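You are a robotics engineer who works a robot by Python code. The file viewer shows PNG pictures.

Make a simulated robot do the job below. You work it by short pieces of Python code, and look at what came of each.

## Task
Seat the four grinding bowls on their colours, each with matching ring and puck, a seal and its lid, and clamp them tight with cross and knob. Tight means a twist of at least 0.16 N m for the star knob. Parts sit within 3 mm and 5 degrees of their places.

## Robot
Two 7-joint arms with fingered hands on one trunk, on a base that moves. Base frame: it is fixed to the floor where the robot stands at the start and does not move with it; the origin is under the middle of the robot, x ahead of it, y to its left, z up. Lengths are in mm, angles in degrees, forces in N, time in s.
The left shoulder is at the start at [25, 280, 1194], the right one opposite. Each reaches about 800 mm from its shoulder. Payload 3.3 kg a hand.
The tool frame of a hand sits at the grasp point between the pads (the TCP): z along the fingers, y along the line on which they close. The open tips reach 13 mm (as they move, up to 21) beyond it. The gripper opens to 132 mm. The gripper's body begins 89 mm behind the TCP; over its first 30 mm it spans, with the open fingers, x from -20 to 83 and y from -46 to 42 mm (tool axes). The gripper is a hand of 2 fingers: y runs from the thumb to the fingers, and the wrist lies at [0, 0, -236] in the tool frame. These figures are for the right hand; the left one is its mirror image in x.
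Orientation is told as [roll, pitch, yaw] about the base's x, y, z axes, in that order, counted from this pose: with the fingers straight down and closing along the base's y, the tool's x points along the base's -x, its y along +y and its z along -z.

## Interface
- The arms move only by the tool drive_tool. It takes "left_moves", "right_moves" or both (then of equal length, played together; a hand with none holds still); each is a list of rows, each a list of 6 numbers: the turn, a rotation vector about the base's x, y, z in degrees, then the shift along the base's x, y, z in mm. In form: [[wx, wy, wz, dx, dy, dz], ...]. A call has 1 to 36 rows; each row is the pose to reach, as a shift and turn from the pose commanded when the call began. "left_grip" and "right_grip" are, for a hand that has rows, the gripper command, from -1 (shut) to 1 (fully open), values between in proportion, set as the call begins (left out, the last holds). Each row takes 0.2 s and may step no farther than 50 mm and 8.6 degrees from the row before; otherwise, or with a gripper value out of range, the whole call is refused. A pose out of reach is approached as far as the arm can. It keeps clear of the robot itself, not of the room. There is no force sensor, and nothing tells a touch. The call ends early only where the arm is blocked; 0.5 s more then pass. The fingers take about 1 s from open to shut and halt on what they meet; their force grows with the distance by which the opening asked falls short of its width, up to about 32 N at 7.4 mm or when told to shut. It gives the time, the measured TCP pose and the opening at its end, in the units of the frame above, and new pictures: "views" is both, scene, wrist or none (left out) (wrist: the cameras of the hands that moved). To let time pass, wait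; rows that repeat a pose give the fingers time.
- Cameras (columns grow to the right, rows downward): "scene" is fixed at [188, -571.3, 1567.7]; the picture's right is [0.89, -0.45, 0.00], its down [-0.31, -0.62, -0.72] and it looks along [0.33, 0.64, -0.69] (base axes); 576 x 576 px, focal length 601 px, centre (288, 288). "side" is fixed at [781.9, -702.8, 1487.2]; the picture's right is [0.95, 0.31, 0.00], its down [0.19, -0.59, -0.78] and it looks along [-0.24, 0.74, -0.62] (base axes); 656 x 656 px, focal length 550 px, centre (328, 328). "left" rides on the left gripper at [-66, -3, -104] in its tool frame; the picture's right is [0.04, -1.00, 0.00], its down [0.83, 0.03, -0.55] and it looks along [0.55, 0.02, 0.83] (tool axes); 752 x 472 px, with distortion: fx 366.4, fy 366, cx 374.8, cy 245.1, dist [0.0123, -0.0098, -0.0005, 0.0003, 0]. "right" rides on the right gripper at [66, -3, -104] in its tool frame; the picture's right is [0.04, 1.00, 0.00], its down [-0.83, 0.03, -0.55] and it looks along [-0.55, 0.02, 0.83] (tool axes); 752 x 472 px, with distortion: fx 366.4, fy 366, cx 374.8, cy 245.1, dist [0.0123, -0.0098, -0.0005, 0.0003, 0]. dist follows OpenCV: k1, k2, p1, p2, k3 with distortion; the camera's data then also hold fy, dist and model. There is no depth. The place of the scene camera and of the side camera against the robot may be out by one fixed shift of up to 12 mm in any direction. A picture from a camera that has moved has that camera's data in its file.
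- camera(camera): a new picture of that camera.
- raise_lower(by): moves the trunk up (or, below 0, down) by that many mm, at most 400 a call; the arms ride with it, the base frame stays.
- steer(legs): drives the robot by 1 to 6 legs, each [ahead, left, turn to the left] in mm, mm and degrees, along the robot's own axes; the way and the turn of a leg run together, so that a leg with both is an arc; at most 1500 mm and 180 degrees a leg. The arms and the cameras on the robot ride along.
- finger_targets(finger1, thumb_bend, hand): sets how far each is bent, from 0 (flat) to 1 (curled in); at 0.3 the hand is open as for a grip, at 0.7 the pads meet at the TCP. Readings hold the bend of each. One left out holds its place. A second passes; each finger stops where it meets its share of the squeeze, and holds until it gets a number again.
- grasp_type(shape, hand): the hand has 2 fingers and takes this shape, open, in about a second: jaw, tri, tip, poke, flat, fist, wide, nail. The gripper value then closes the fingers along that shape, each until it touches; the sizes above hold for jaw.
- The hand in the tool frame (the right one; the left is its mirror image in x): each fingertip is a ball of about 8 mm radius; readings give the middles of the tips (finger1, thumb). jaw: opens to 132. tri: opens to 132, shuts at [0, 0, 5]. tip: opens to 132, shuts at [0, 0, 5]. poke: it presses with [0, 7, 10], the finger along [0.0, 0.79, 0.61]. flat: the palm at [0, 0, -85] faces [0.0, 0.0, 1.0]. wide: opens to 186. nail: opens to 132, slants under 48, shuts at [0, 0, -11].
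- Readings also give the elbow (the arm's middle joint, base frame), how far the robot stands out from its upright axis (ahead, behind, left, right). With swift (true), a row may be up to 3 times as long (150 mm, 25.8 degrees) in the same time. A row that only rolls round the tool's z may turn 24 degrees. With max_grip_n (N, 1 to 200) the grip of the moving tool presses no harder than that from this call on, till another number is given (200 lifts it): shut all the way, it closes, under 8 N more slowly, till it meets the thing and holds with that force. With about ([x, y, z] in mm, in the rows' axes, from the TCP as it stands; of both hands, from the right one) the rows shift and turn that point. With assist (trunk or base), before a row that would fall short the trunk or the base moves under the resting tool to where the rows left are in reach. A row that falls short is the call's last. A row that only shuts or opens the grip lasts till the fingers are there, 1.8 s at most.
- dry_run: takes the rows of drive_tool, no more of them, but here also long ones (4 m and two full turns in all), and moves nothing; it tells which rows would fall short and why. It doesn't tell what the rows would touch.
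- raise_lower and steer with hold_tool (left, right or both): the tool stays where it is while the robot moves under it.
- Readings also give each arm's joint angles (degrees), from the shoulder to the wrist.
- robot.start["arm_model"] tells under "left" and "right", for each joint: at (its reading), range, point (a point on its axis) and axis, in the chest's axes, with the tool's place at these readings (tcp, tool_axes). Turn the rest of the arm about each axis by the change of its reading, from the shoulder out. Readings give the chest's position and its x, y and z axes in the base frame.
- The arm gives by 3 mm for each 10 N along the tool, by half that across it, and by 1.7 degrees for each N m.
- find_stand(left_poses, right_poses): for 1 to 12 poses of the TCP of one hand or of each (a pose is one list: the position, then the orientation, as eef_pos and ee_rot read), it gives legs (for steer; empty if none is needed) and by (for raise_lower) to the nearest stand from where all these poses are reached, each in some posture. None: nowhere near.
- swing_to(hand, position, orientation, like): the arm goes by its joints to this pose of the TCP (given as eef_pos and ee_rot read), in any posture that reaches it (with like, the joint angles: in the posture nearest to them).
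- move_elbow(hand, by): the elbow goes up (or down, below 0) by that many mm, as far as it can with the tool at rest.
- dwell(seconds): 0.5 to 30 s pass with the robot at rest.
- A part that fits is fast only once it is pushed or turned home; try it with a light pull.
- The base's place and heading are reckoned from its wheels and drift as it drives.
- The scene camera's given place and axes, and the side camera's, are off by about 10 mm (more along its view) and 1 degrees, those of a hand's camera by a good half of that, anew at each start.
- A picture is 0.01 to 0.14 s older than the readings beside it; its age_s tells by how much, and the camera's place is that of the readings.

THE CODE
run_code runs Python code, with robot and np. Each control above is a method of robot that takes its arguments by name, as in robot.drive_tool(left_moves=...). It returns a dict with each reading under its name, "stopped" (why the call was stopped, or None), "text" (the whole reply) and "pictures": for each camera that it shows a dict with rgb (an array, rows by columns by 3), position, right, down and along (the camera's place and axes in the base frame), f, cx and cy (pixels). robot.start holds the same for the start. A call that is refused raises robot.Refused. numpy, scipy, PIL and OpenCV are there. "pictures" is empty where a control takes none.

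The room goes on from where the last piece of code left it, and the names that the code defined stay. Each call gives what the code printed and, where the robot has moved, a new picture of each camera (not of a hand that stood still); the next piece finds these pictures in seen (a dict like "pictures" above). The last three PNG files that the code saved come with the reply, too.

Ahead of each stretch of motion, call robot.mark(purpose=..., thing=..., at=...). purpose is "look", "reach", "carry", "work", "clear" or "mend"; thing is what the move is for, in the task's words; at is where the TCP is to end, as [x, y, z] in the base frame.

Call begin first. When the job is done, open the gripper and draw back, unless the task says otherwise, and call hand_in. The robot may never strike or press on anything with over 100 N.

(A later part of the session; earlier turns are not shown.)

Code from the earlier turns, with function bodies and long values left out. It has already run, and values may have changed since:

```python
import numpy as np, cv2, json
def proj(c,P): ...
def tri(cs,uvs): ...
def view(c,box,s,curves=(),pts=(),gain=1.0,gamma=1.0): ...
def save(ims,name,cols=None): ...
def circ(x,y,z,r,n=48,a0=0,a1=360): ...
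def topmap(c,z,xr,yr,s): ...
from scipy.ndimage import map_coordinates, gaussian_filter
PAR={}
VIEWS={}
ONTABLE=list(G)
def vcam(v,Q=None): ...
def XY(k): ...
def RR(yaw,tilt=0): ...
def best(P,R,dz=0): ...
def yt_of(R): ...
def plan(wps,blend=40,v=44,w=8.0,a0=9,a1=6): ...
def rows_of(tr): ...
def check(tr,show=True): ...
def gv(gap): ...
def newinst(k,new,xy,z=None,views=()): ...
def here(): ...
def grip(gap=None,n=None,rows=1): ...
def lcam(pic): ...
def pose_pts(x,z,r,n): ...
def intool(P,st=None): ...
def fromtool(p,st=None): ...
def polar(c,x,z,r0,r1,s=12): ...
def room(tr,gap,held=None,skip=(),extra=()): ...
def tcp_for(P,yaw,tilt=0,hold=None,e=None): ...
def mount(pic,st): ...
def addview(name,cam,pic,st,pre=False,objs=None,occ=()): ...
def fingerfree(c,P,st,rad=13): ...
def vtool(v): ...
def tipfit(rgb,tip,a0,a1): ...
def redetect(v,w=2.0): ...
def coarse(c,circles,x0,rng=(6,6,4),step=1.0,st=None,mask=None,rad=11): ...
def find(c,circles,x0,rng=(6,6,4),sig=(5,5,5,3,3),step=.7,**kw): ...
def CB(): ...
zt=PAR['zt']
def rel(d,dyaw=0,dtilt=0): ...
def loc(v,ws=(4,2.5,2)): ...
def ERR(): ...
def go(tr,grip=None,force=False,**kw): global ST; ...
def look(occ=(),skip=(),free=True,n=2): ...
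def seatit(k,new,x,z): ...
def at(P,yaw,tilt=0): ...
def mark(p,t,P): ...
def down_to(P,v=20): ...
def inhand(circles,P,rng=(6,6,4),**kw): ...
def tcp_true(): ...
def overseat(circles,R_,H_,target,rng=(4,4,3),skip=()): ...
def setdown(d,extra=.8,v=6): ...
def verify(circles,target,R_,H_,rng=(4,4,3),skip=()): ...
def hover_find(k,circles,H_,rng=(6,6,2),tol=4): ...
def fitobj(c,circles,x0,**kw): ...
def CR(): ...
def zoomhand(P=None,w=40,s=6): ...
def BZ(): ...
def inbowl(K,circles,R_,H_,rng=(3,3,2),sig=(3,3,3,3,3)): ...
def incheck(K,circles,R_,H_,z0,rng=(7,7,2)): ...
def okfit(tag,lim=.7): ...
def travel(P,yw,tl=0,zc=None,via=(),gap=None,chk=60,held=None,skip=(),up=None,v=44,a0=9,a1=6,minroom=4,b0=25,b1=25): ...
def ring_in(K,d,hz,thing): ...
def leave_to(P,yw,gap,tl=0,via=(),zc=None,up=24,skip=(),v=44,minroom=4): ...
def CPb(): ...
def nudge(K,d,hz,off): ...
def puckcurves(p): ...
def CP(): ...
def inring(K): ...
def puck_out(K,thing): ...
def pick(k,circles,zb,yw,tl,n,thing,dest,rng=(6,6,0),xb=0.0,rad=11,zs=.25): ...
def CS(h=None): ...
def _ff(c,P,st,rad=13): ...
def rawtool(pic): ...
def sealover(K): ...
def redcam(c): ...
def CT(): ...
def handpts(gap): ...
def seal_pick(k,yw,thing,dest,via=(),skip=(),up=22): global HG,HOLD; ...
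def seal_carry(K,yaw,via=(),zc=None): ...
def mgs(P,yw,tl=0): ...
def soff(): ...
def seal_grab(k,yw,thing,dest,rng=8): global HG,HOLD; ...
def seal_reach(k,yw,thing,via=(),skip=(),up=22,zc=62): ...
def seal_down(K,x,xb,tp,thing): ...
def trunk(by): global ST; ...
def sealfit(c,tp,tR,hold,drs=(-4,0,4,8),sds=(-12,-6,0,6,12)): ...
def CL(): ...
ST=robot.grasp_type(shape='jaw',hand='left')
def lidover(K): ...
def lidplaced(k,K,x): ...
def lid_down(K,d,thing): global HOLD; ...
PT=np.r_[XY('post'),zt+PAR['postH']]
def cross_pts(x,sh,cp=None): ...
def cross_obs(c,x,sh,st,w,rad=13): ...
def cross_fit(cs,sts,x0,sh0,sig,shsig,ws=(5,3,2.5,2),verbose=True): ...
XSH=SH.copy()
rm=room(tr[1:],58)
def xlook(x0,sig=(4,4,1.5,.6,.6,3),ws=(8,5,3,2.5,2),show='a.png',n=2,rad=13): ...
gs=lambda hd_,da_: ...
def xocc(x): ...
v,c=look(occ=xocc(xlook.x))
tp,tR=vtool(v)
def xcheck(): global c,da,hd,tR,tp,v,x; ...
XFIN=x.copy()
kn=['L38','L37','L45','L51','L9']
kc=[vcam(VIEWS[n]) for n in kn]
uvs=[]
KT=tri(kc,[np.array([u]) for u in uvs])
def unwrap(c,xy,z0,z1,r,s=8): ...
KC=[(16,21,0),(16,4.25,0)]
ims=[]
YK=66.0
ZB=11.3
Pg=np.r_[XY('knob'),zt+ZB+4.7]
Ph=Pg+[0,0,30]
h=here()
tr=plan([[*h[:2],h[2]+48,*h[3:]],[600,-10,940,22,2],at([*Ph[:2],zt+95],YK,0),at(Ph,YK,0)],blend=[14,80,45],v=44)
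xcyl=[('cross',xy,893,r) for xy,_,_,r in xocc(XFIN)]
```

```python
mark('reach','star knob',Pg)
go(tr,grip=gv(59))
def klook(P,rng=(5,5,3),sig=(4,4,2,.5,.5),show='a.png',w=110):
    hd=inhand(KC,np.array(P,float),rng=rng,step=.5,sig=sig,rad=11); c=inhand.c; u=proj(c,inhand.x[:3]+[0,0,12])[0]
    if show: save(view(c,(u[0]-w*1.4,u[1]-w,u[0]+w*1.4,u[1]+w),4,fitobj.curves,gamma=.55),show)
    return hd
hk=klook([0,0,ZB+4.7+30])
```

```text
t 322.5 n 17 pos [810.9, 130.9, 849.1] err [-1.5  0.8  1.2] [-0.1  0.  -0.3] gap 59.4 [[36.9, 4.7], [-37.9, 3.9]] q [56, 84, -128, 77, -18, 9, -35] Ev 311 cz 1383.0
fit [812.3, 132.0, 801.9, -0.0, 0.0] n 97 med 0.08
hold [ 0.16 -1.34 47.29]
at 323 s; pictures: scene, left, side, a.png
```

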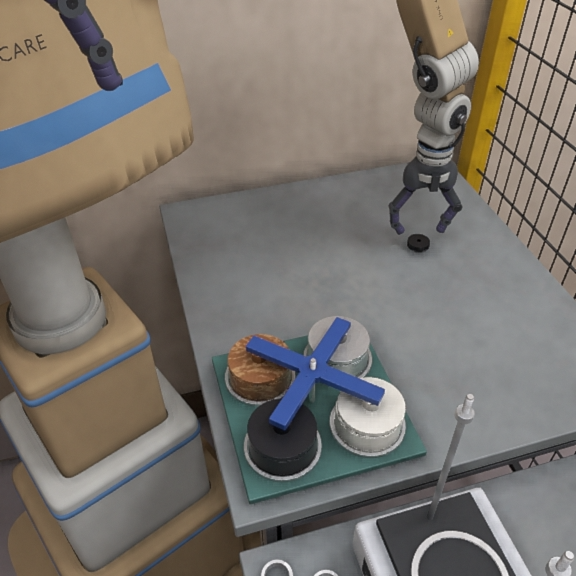

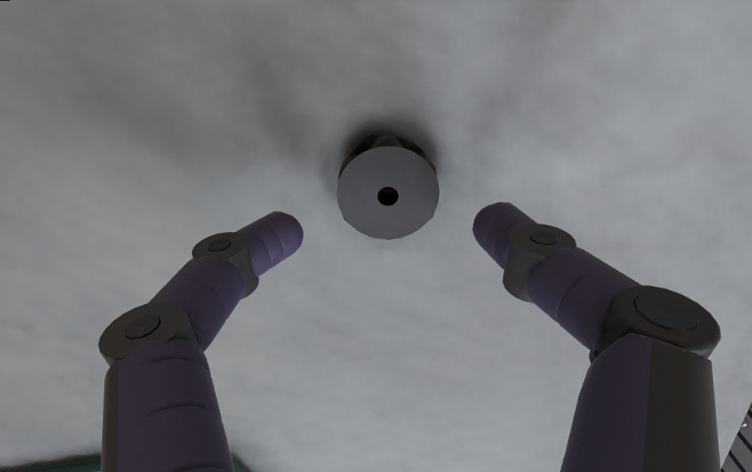

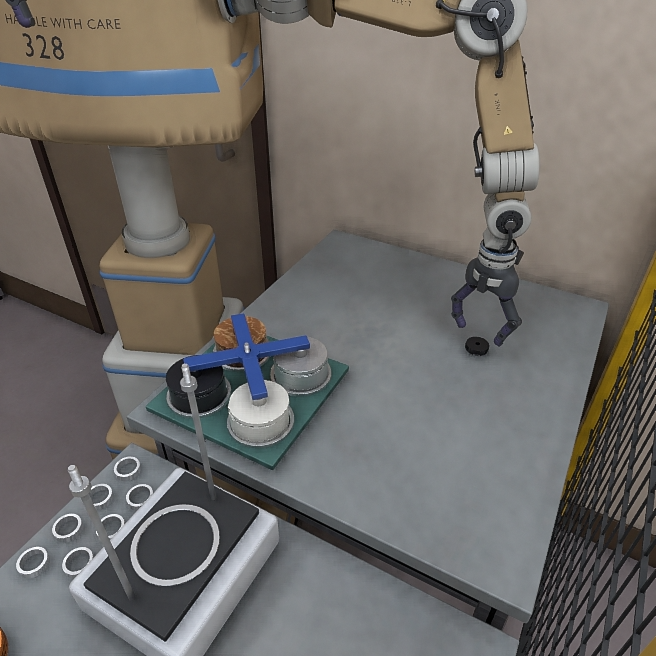

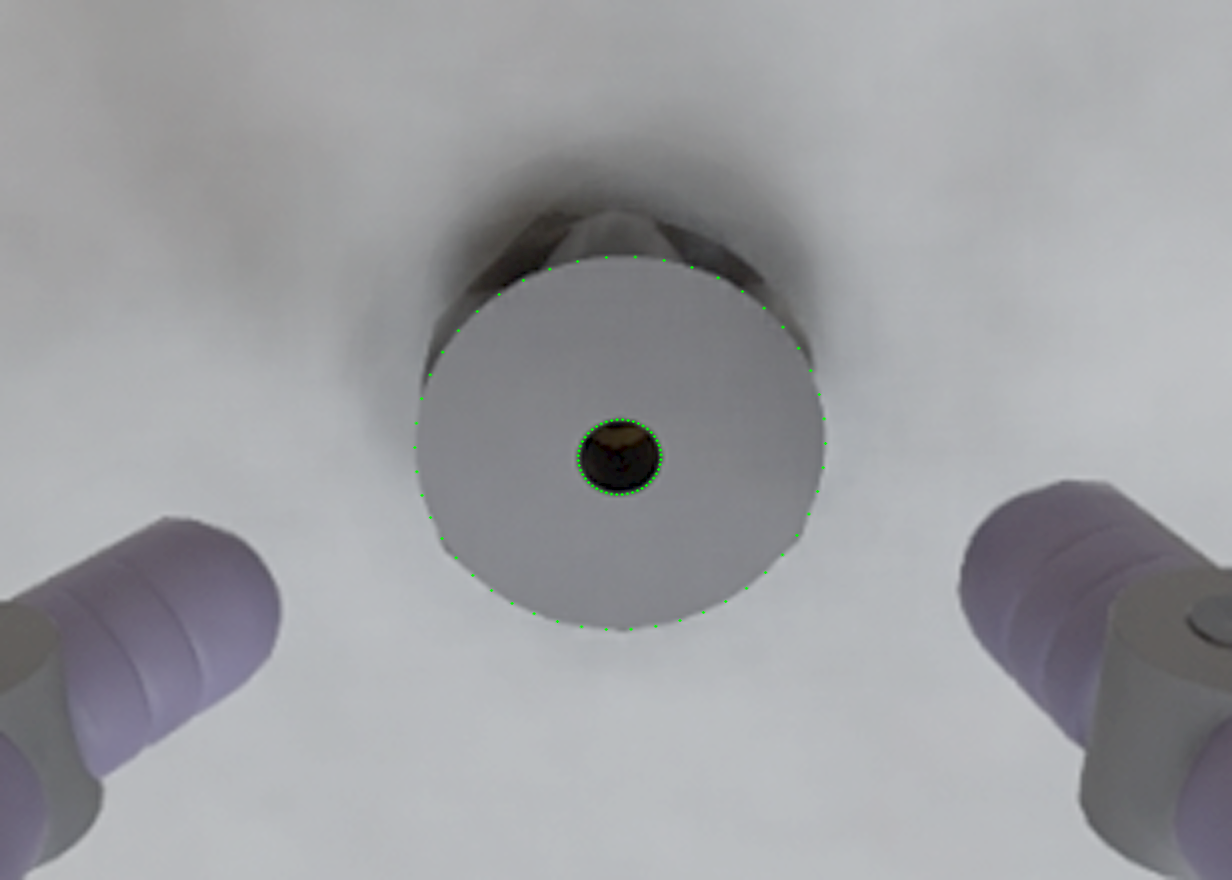

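```python
R=RR(YK,0); want=np.array([.3,0,ZB+4.5])
d=R@(hk-want); print(d.round(2))
go(plan([rel([d[0],d[1],d[2]*.35]),rel(d)],blend=8,v=18))
hk=klook(want,rng=(3,3,2)); e=R@(hk-want); print('trim',e.round(2))
```

```text
[  1.28  -0.41 -31.49]
t 323.7 n 4 pos [814.7, 129.2, 816.8] err [ 1.  -0.5  0.4] [-0.1  0.  -0.3] gap 59.4 [[36.9, 4.7], [-37.9, 3.9]] q [48, 76, -129, 68, -10, 12, -30] Ev 287 cz 1383.0
fit [811.4, 131.1, 801.4, 0.1, -0.0] n 99 med 0.12
hold [ 0.14  1.83 14.44]
trim [-1.61  0.89  1.36]
at 324 s; pictures: scene, left, side, a.png
```

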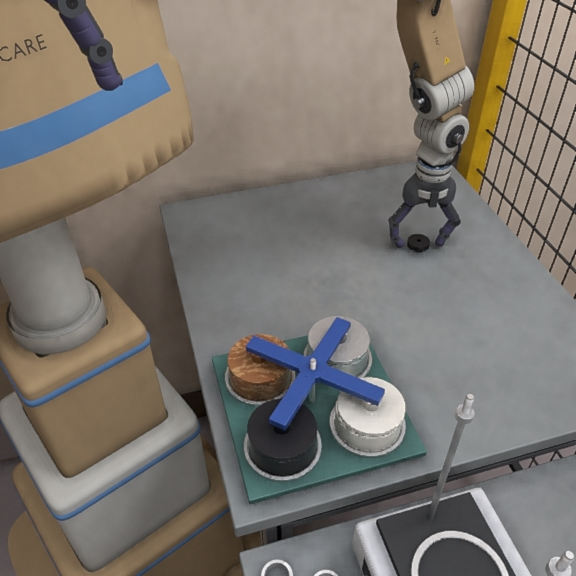

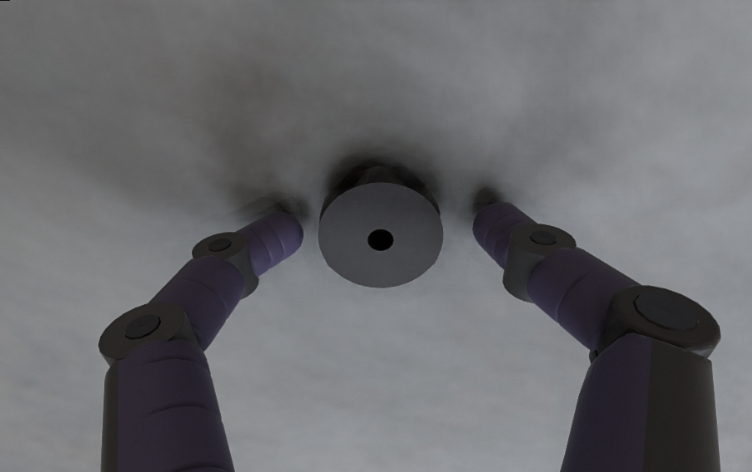

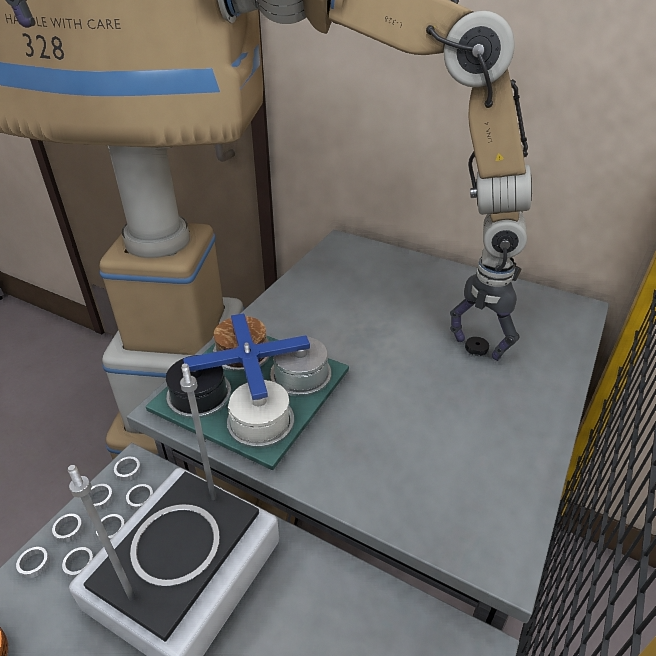

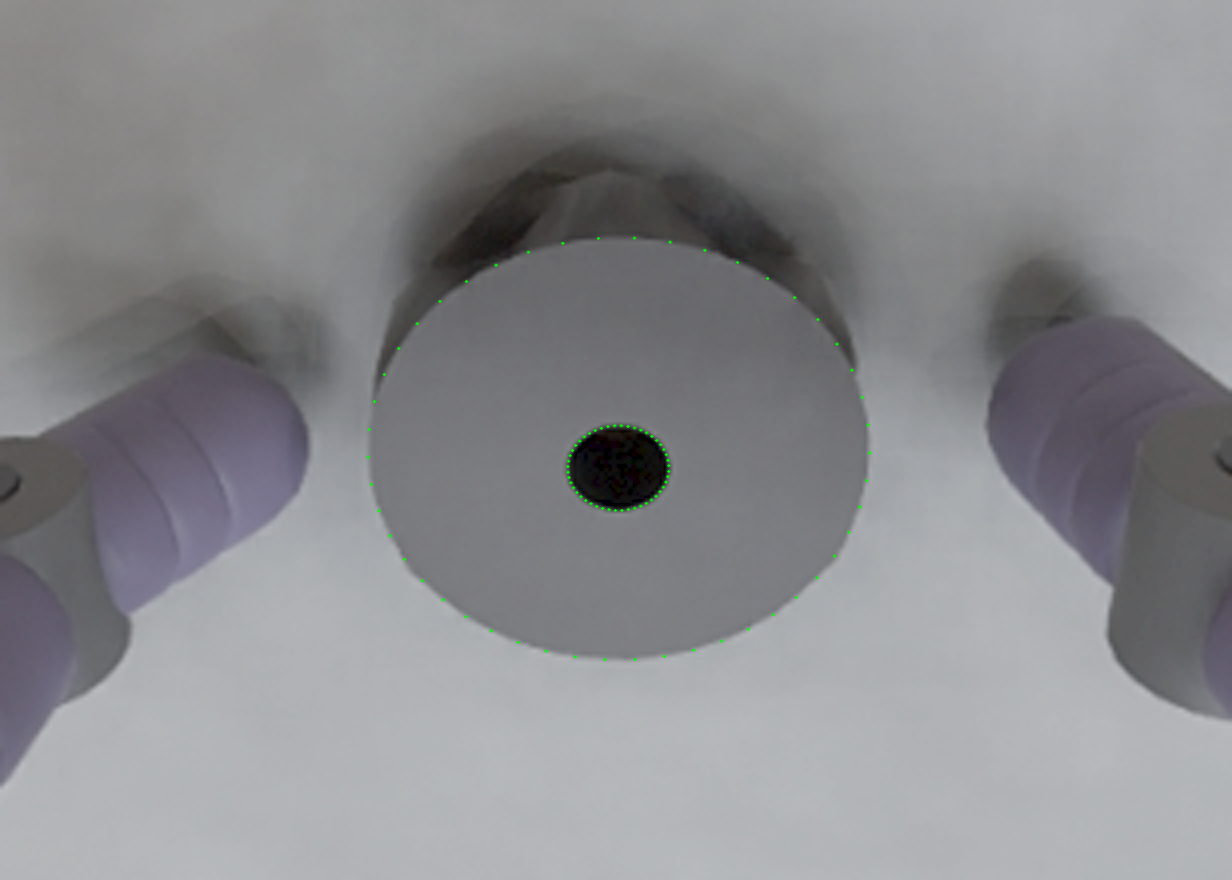

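```python
go(np.array([rel([e[0]*.8,e[1]*.8,1.0])]),force=True)
mark('carry','star knob',[*PT[:2],915])
grip(n=16)
hk=klook(want,rng=(3,3,2),sig=(3,3,2,2,2)); print(inhand.x.round(2))
```

```text
t 324.2 n 1 pos [812.5, 129.9, 817.7] err [ 0.1 -0.5  0.3] [-0.1  0.  -0.3] gap 59.4 [[36.9, 4.7], [-37.9, 3.9]] q [48, 76, -129, 69, -10, 12, -30] Ev 288 cz 1383.0
t 325.9 n 1 pos [812.6, 129.9, 817.6] err [ 0.2 -0.5  0.2] [-0.1  0.  -0.3] gap 38.8 [[25.6, 5.3], [-27.4, 3.9]] q [48, 76, -129, 69, -10, 12, -30] Ev 288 cz 1383.0
fit [813.7, 130.6, 801.3, 0.2, 0.2] n 84 med 0.12
hold [-0.08 -0.78 15.13]
[813.75 130.56 801.34   0.24   0.2 ]
at 326 s; pictures: scene, left, side, a.png
```

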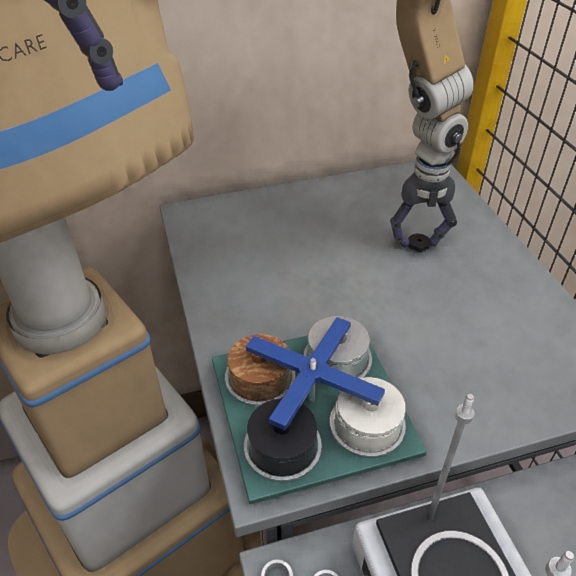

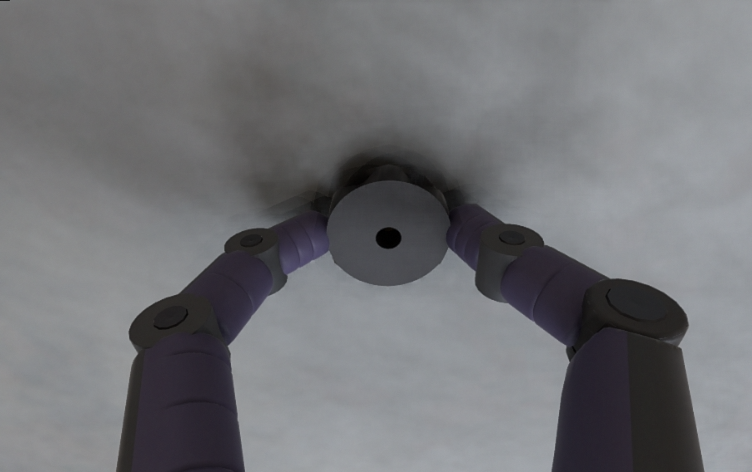

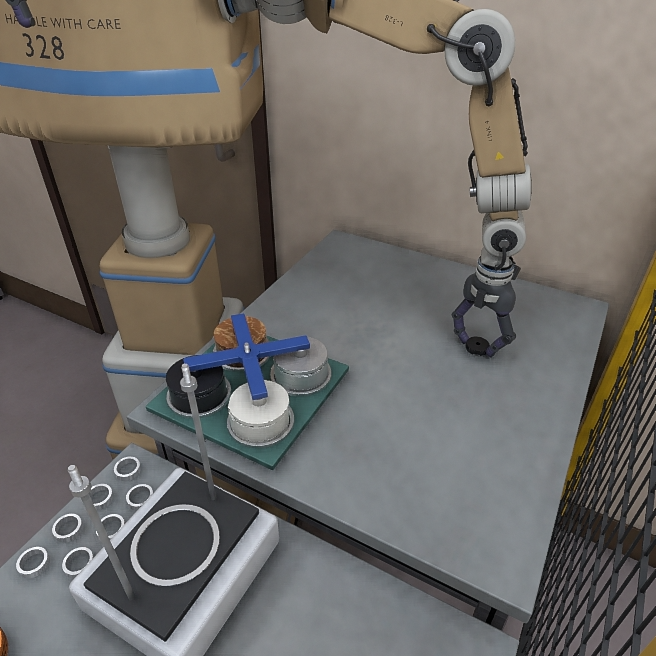

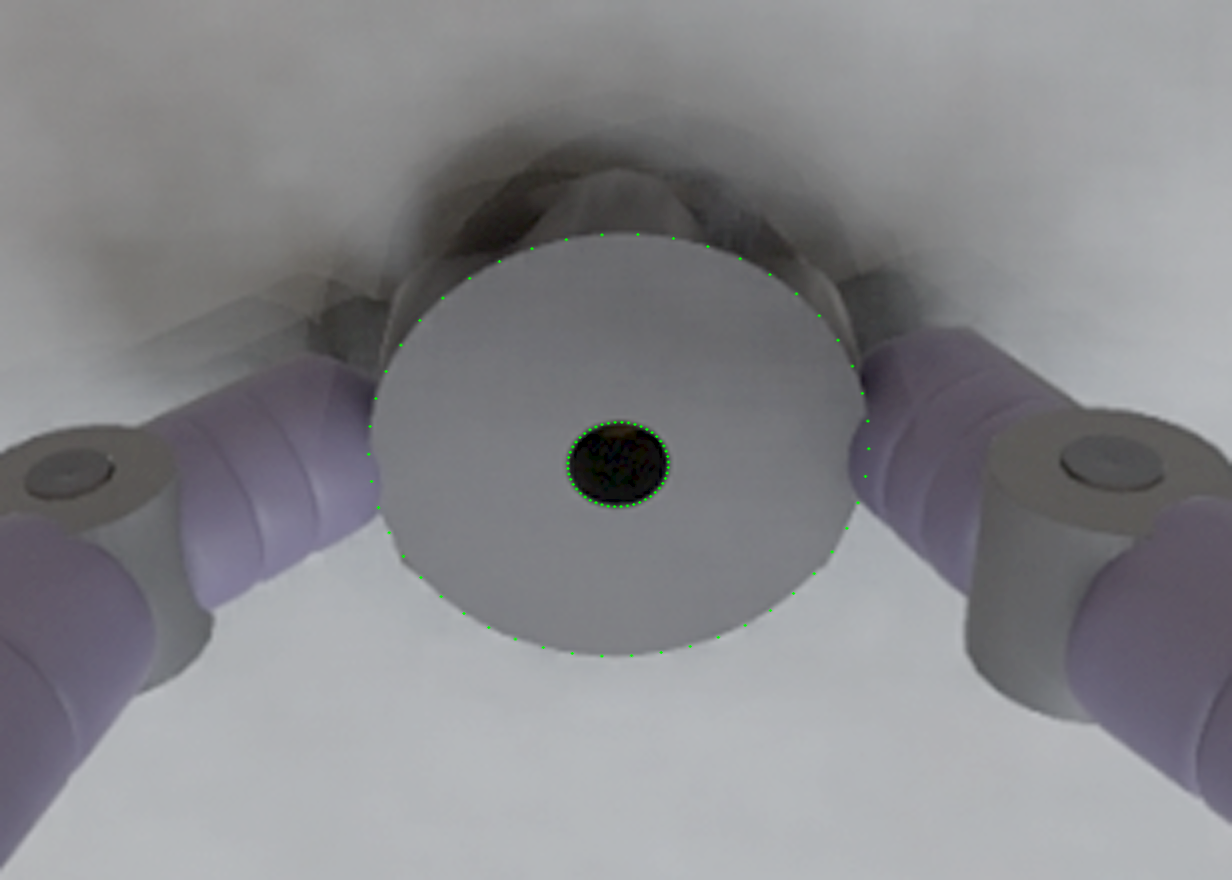

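```python
ONTABLE.remove('knob'); HOLD=hk.copy(); YN=176.0
Ph=tcp_for([*PT[:2],PT[2]+9],YN,0); h=here()
tr=plan([[h[0],h[1],h[2]+60,YK+4,0],[700,55,935,YK+36,0],[Ph[0]+14,Ph[1]+9,945,YN-4,0],Ph],blend=[40,80,14],v=42,a0=8,a1=5)
xcyl=[('cross',xy,893,r) for xy,_,_,r in xocc(XFIN)]
rm=room(tr,39,held=(HOLD,21,16),extra=xcyl); print(len(tr),rm); print(tr.round(0)[-6:]); assert min(rm.values())>=6
go(tr)
def kcheck(show=True,free=False):
    global hk,v,c,tp,tR,xk,xx_
    hk=klook(hk,rng=(2,2,2),sig=(3,3,3,3,3),show=None); xk=inhand.x.copy()
    p0,R0=rawtool(inhand.c) if False else (None,None)
    occ=xocc(XFIN)+[(xk[:2],xk[2],xk[2]+16,22)]
    v,c=look(occ=occ,free=free); tp,tR=vtool(v)
    xk=find(c,KC,[*(tp+tR@hk),0,0],rng=(1,1,1),step=.5,sig=(3,3,3,3,3),rad=11); cv_=list(fitobj.curves)
    st=dict(ST,occ=[(xk[:2],xk[2],xk[2]+16,23)])
    xx_,_=cross_fit([c],[st],XFIN,XSH,(3,3,3,2,2,3),[.01]*5,ws=(4,3,2.5,2))
    print('knob base vs post top',(xk[:3]-PT).round(2),'tilt',xk[3:].round(1),'cross moved',(xx_-XFIN).round(2),'knob over cross top',round(xk[2]-xx_[2]-11,2))
    if show:
        post=np.r_[circ(*PT[:2],PT[2],3,16),circ(*PT[:2],893,4,16)]
        save(view(c,(0,0,752,472),1.6,[cross_pts(xx_,XSH)[0]]+cv_,gamma=.7),'a.png')
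        u=proj(c,xk[:3]+[0,0,10])[0]; save(view(c,(u[0]-80,u[1]-100,u[0]+80,u[1]+60),6,[(post,(255,0,0))],gamma=.55),'b.png')
kcheck(free=True)
```

```text
21 {'post': 7, 'cross': 24, 'lid_S': 47, 'lid_A': 56}
[[ 502.  -74.  944.  163.    0.]
 [ 488.  -84.  944.  167.    0.]
 [ 476.  -91.  944.  171.    0.]
 [ 467.  -97.  939.  174.    0.]
 [ 461. -101.  934.  175.    0.]
 [ 459. -102.  931.  176.    0.]]
t 331.2 n 21 pos [457.2, -102.8, 932.3] err [ 0.5 -1.9 -0.1] [-0.2  0.4 -0.1] gap 38.2 [[25.6, 5.3], [-27.4, 3.9]] q [75, 36, -109, 117, -70, -24, 152] Ev 70 cz 1384.1
fit [457.1, -101.7, 917.5, -0.8, 0.5] n 86 med 0.14
hold [ 0.11 -0.39 15.56]
L91 (186, 0.31) tool [ 456.9 -101.4  932.1] vs cmd [-1.9  1.1  1. ] vs read [-0.3  1.4 -0.2]
fit [457.0, -101.0, 916.5, -0.8, 0.4] n 85 med 0.13
cross [456.59, -99.33, 884.16, -1.49, 0.05, 34.39] [101.04, 22.66, 10.75, 20.0, 4.49] n 61 med 0.28
knob base vs post top [ 0.36 -0.89  8.24] tilt [-0.8  0.4] cross moved [ 0.02 -0.06  2.24 -1.92  0.39 -0.23] knob over cross top 21.37
at 331 s; pictures: scene, left, side, a.png, b.png
```

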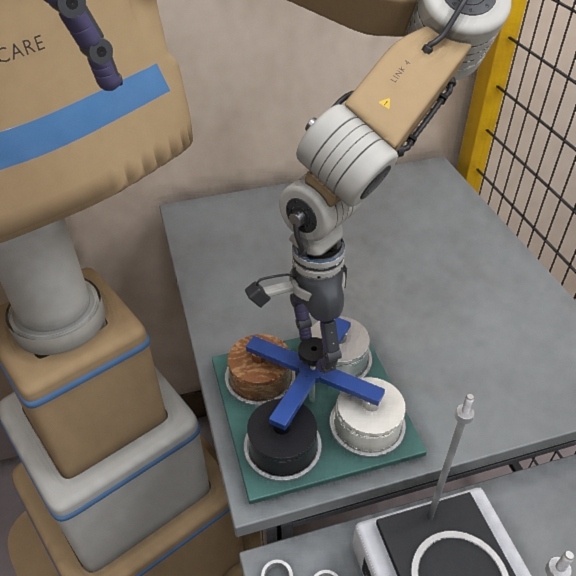

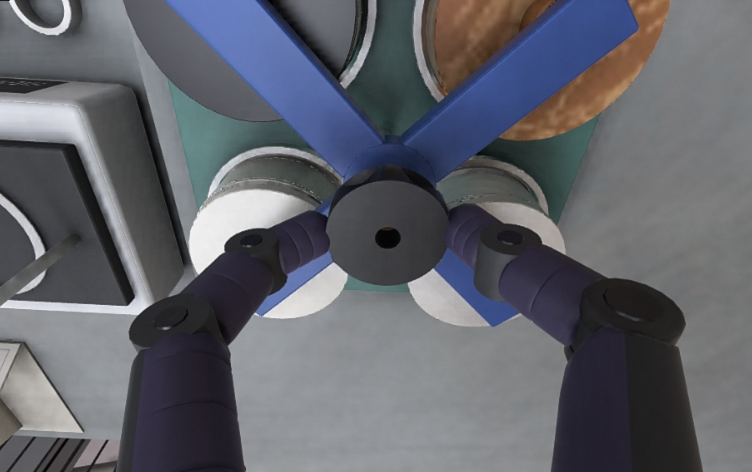

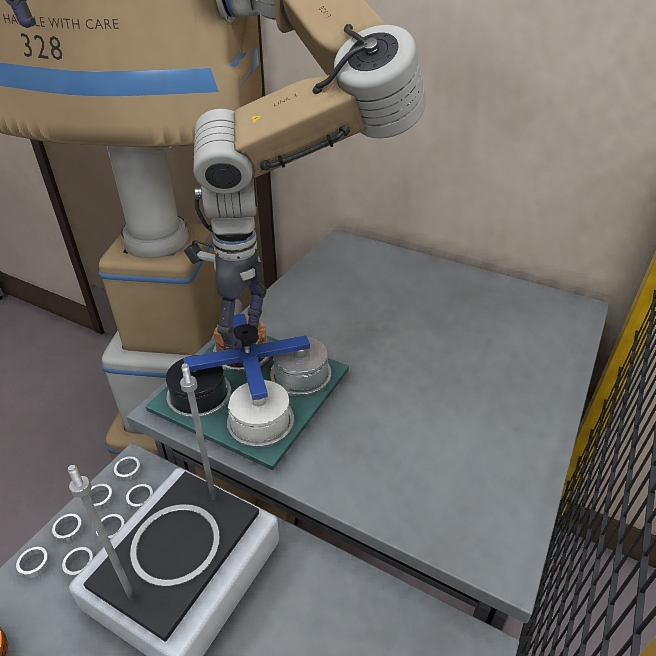

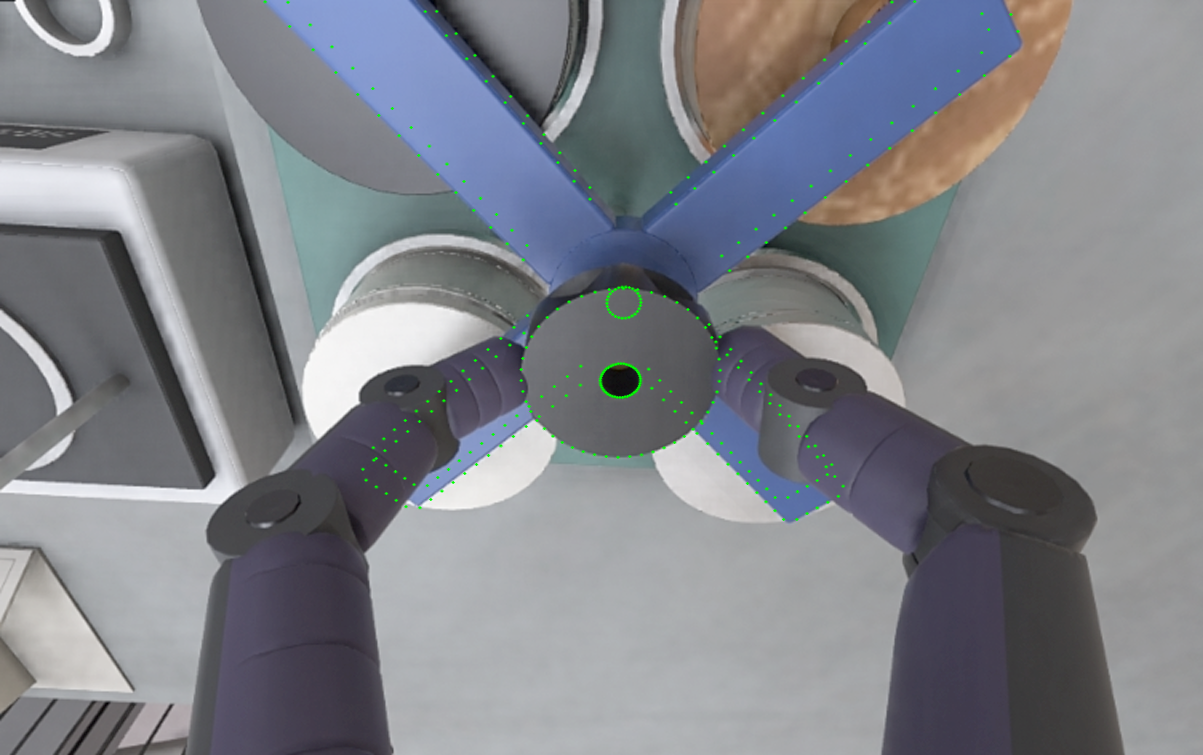

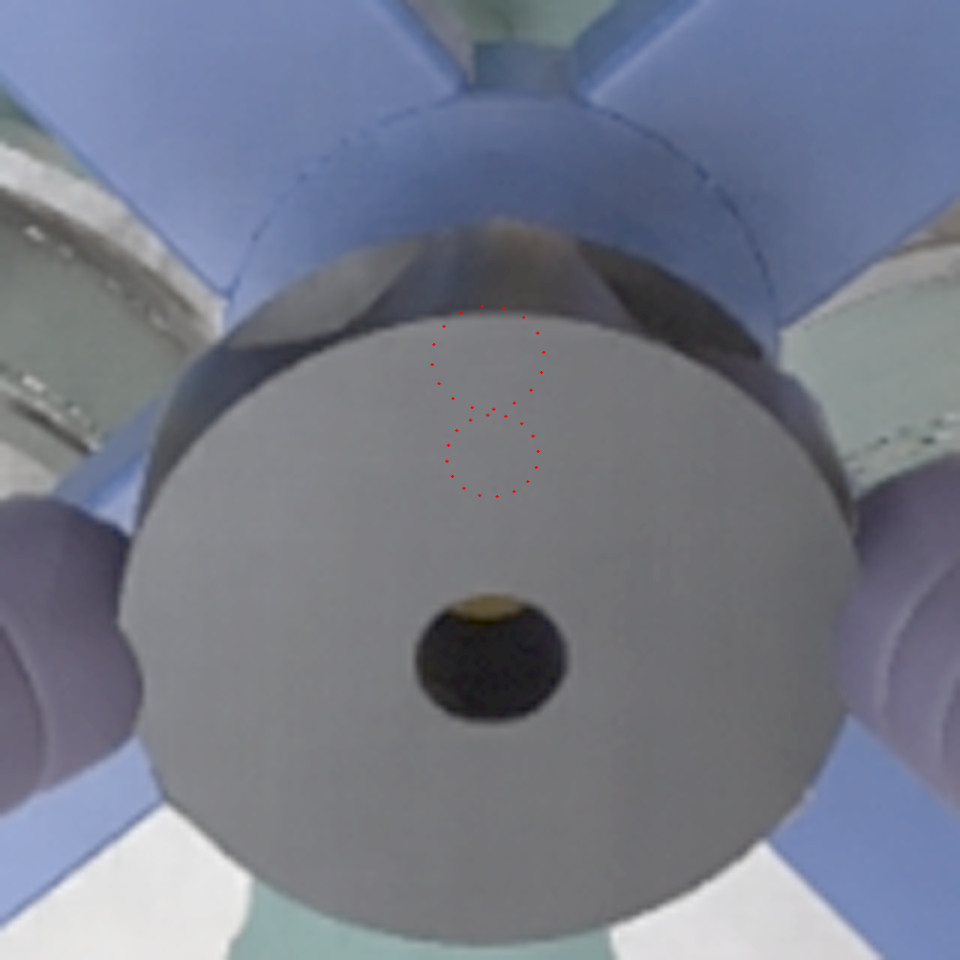

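```python
go(plan([rel([-.36,1.0,-3]),rel([-.36,1.0,-11.2])],blend=2,v=5,a0=3,a1=2))
def kcheck(show=True,free=False):
    global hk,v,c,tp,tR,xk,xx_
    hk=klook(hk,rng=(2,2,2),sig=(3,3,3,3,3),show=None); xk=inhand.x.copy()
    occ=xocc(XFIN)+[(xk[:2],xk[2],xk[2]+16,22)]
    v,c=look(occ=occ,free=free); tp,tR=vtool(v)
    xk=find(c,KC,[*(tp+tR@hk),0,0],rng=(1,1,1),step=.5,sig=(3,3,3,3,3),rad=11); cv_=list(fitobj.curves)
    st=dict(ST,occ=[(xk[:2],xk[2],xk[2]+16,23)])
    xx_,_=cross_fit([c],[st],XFIN,XSH,(2,2,.5,.15,.15,3),[.01]*5,ws=(4,3,2.5,2))
    print('knob base vs post top',(xk[:3]-PT).round(2),'tilt',xk[3:].round(1),'cross moved',(xx_-XFIN).round(2),'knob over cross top',round(xk[2]-XFIN[2]-11,2))
    if show:
        post=np.r_[circ(*PT[:2],PT[2],3,16)]
        u=proj(c,xk[:3]+[0,0,10])[0]; save(view(c,(u[0]-80,u[1]-100,u[0]+80,u[1]+60),5,[(post,(255,0,0))],gamma=.55),'b.png')
kcheck()
```

```text
t 332.5 n 4 pos [456.8, -100.5, 920.8] err [ 0.3 -0.5 -0.4] [-0.1  0.4 -0.1] gap 38.2 [[25.6, 5.3], [-27.4, 3.9]] q [73, 36, -109, 115, -68, -25, 150] Ev 71 cz 1384.1
fit [458.2, -100.8, 904.7, -0.8, 0.5] n 86 med 0.14
hold [ 0.17 -0.39 15.61]
L92 (184, 0.39) tool [ 456.9 -100.6  920.9] vs cmd [-1.6  0.9  0.9] vs read [ 0.1 -0.1  0.1]
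fit [457.0, -100.2, 905.2, -0.7, 0.5] n 85 med 0.14
cross [457.51, -99.37, 882.21, 0.57, 0.0, 34.92] [101.04, 22.66, 10.75, 20.0, 4.49] n 80 med 0.42
knob base vs post top [ 0.35 -0.02 -3.08] tilt [-0.7  0.5] cross moved [ 0.94 -0.1   0.3   0.14  0.34  0.3 ] knob over cross top 12.29
at 332 s; pictures: scene, left, side, b.png
```

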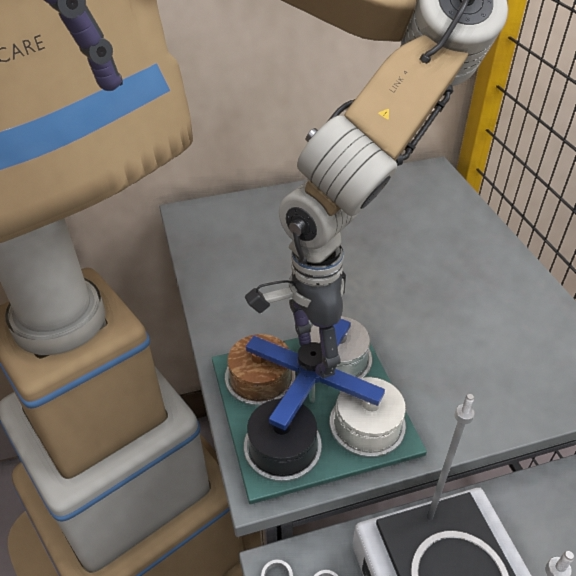

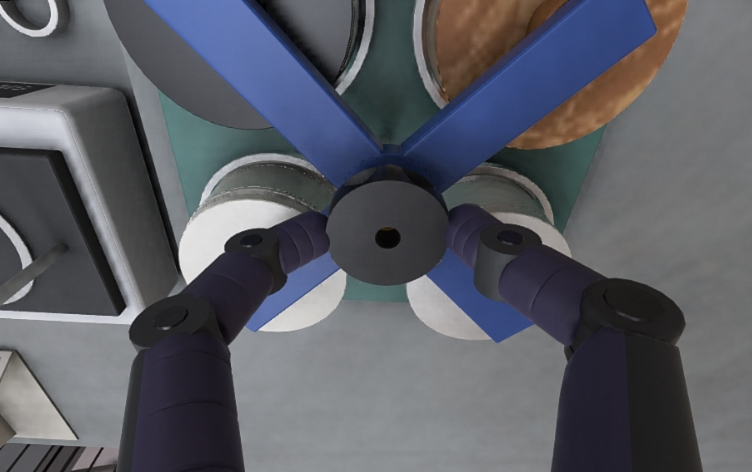

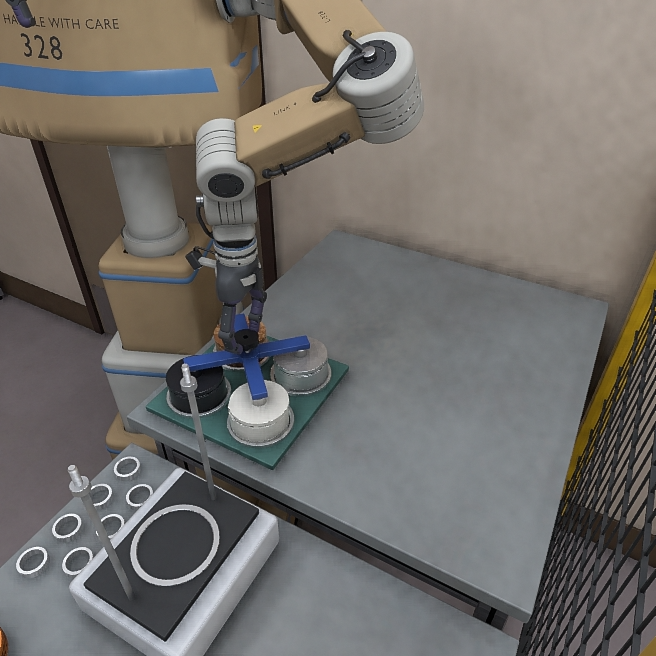

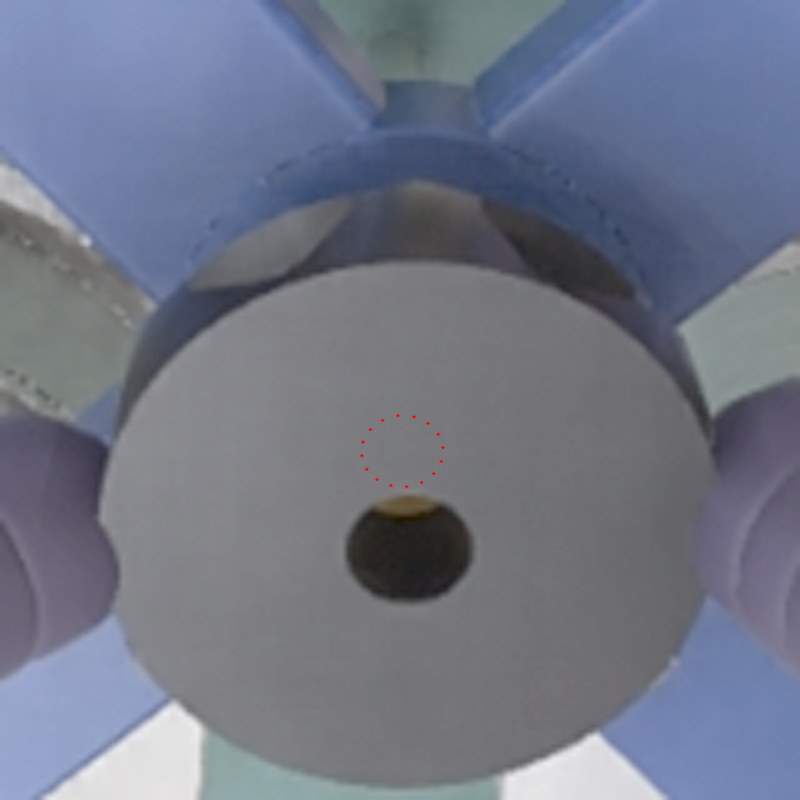

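```python
go(plan([rel([-.2,0,-4.5])],v=3,a0=3,a1=2))
kcheck()
```

```text
t 333.1 n 2 pos [456.4, -99.6, 917.0] err [0.1 0.4 0.3] [-0.2  0.4 -0.1] gap 38.2 [[25.6, 5.3], [-27.4, 3.9]] q [72, 36, -109, 114, -68, -25, 149] Ev 73 cz 1384.1
fit [456.7, -100.1, 901.1, -0.9, -0.3] n 85 med 0.12
hold [ 0.4  -0.39 15.62]
L93 (181, 0.35) tool [ 456.5 -100.1  917. ] vs cmd [-1.8  1.3  1.6] vs read [ 0.1 -0.5  0. ]
fit [456.7, -99.8, 901.5, -0.9, -0.3] n 85 med 0.12
cross [457.42, -99.28, 882.38, 0.59, -0.12, 34.95] [101.04, 22.66, 10.75, 20.0, 4.49] n 85 med 0.36
knob base vs post top [ 0.07  0.33 -6.81] tilt [-0.9 -0.3] cross moved [ 0.85 -0.01  0.46  0.16  0.22  0.33] knob over cross top 8.56
at 333 s; pictures: scene, left, side, b.png
```

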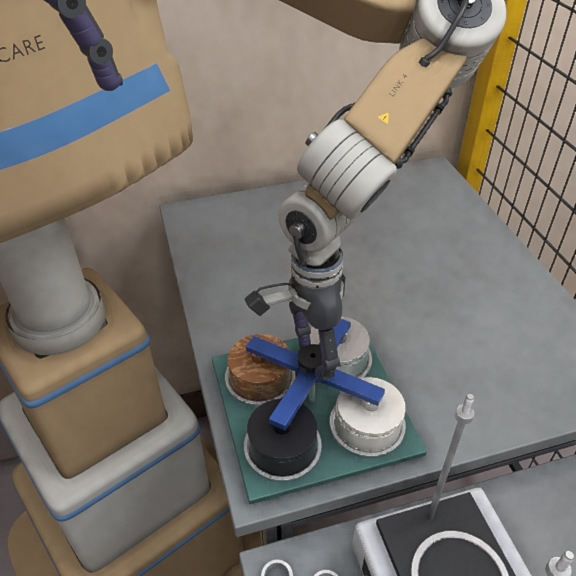

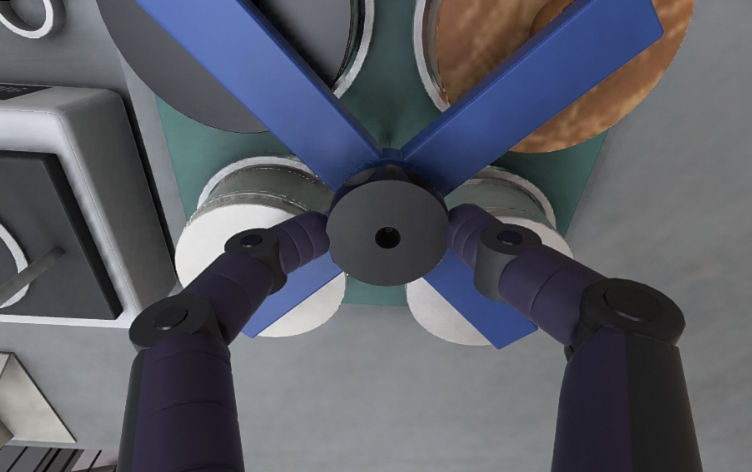

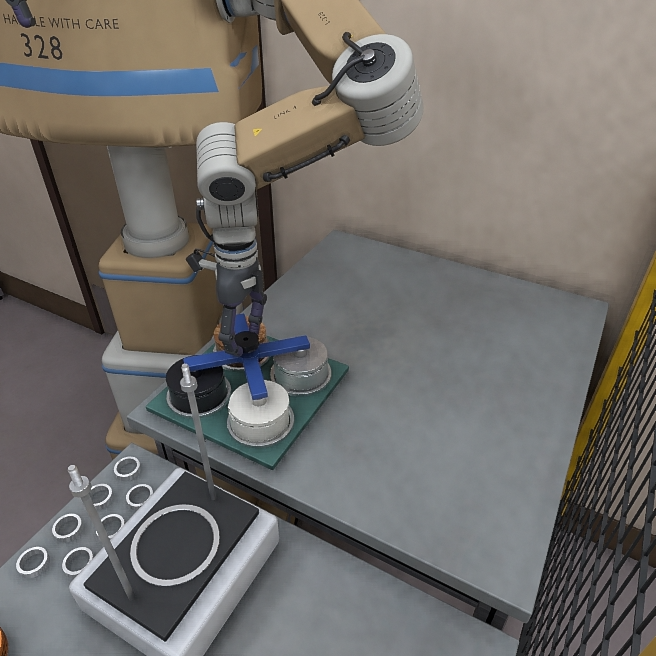

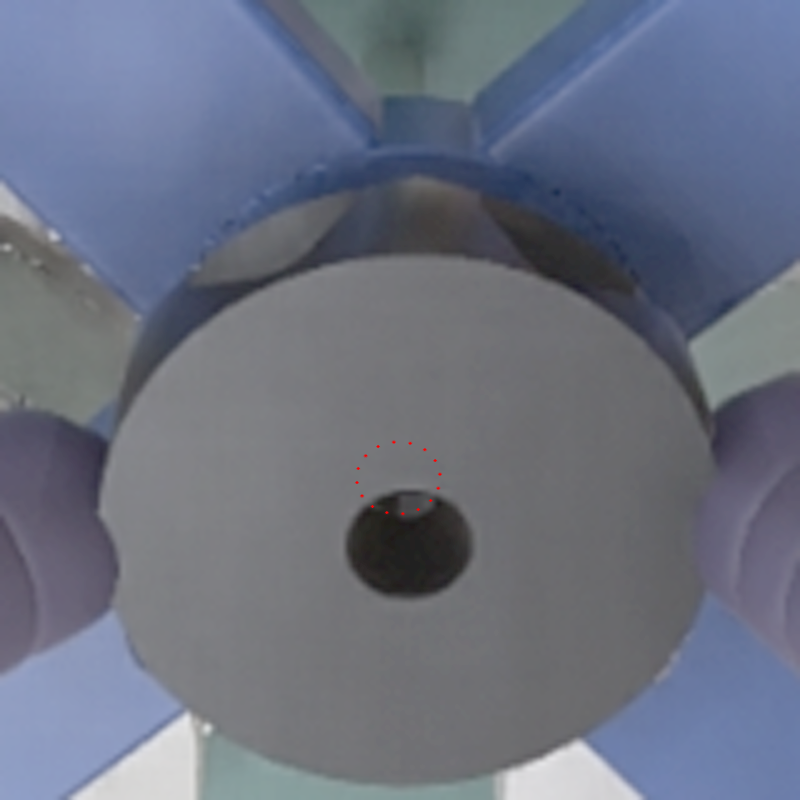

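```python
go(plan([rel([0,-.2,-2.8])],v=3,a0=3,a1=2))
kcheck()
```

```text
t 333.6 n 2 pos [456.7, -100.3, 914.6] err [ 0.4 -0.1  0.7] [-0.1  0.4 -0.1] gap 38.0 [[25.6, 5.3], [-27.4, 3.9]] q [72, 36, -109, 114, -67, -25, 149] Ev 70 cz 1384.1
fit [456.2, -100.5, 899.9, -0.1, 0.1] n 86 med 0.13
hold [ 0.41 -0.47 15.08]
L94 (179, 0.35) tool [ 456.7 -100.4  915.2] vs cmd [-1.6  1.3  2.5] vs read [-0.  -0.1  0.6]
fit [457.0, -100.0, 900.2, -0.2, 0.1] n 86 med 0.13
cross [457.46, -99.36, 882.31, 0.6, -0.1, 34.95] [101.04, 22.66, 10.75, 20.0, 4.49] n 85 med 0.34
knob base vs post top [ 0.33  0.18 -8.08] tilt [-0.2  0.1] cross moved [ 0.89 -0.08  0.4   0.18  0.25  0.33] knob over cross top 7.3
at 334 s; pictures: scene, side, b.png
```

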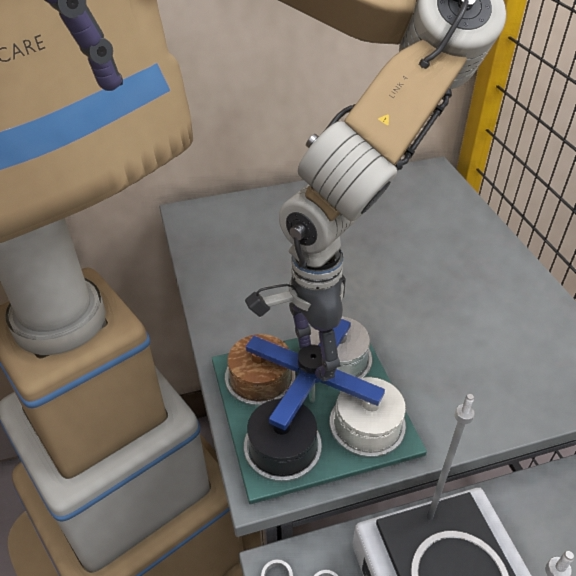

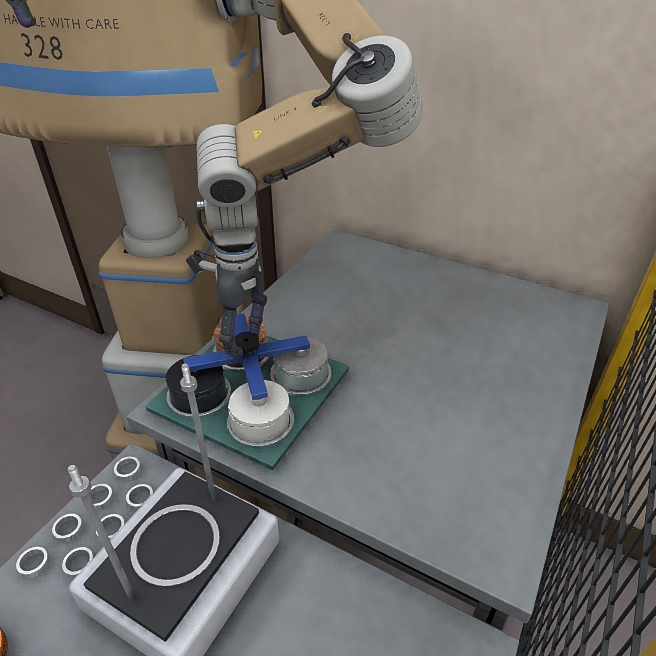

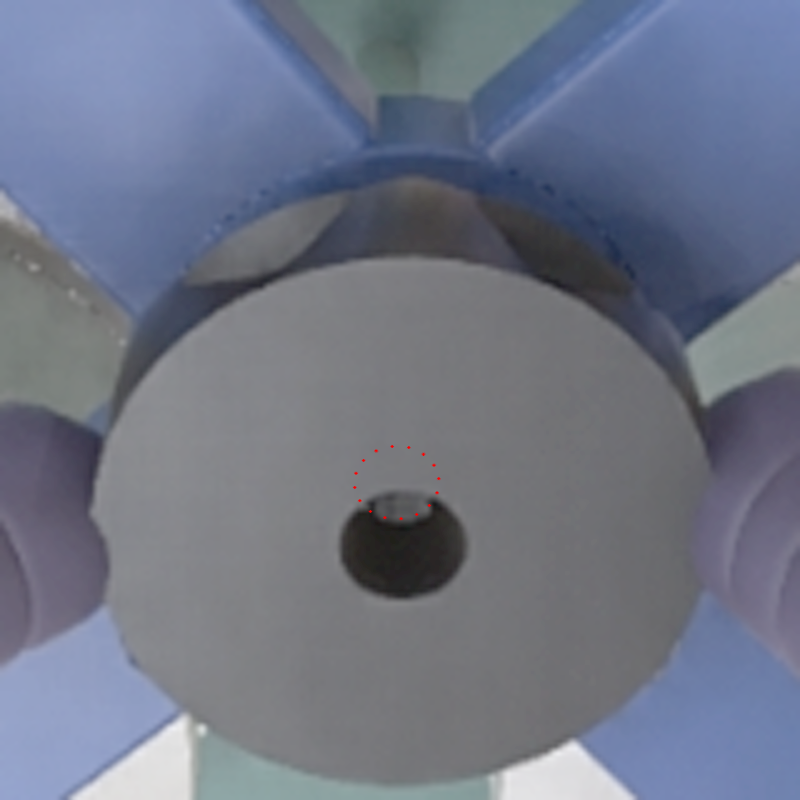

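```python
def turn(deg,dz,w=16,grip=None,off=None,dxy=(0,0)):
    """roll about the knob's axis, eased at both ends"""
    h=here(); off=np.r_[hk[:2],0] if off is None else np.array(off,float)
    n=int(np.ceil(abs(deg)/w))+2
    while True:
        st=np.ones(n); st[0]=.5; st[-1]=.4; st[-2]=.8; s=np.cumsum(st)/st.sum()
        if np.abs(np.diff(np.r_[0,s])).max()*abs(deg)<=w: break
        n+=1
    if n>3:
        st2=np.ones(n-1); st2[0]=.5; st2[-1]=.4; st2[-2]=.8
        if abs(deg)/st2.sum()<=w: s=np.cumsum(st2)/st2.sum()
    ctr=h[:3]+RR(h[3],0)@off
    tr=np.array([[*(ctr-RR(h[3]+deg*t,0)@off+np.r_[dxy,dz]*t),h[3]+deg*t,0] for t in s])
    return go(tr,grip=grip)
mark('work','star knob',[*PT[:2],908])
Z0=xk[2]
try: turn(-150,-1.2,w=16)
except robot.Refused as ex:
    print('refused',ex)
else: kcheck()
```

```text
t 336.2 n 11 pos [456.8, -99.2, 914.0] err [-0.1 -0.   1.3] [-0.1  0.   0.2] gap 38.1 [[25.6, 5.3], [-27.4, 3.9]] q [82, 32, -124, 115, -57, -22, 4] Ev 47 cz 1381.1
fit [456.0, -99.7, 900.1, 0.3, 0.0] n 80 med 0.15
hold [ 0.25 -0.52 14.97]
L95 (206, 0.31) tool [456.4 -99.3 914.6] vs cmd [-2.5  1.3  3.2] vs read [-0.4 -0.1  0.6]
fit [456.4, -99.9, 899.7, 0.2, 0.0] n 78 med 0.15
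cross [457.29, -99.59, 882.72, 0.41, -0.17, 34.66] [101.04, 22.66, 10.76, 20.0, 4.49] n 114 med 0.44
knob base vs post top [-0.28  0.21 -8.63] tilt [0.2 0. ] cross moved [ 0.72 -0.32  0.8  -0.02  0.18  0.04] knob over cross top 6.75
at 336 s; pictures: scene, left, side, b.png
```

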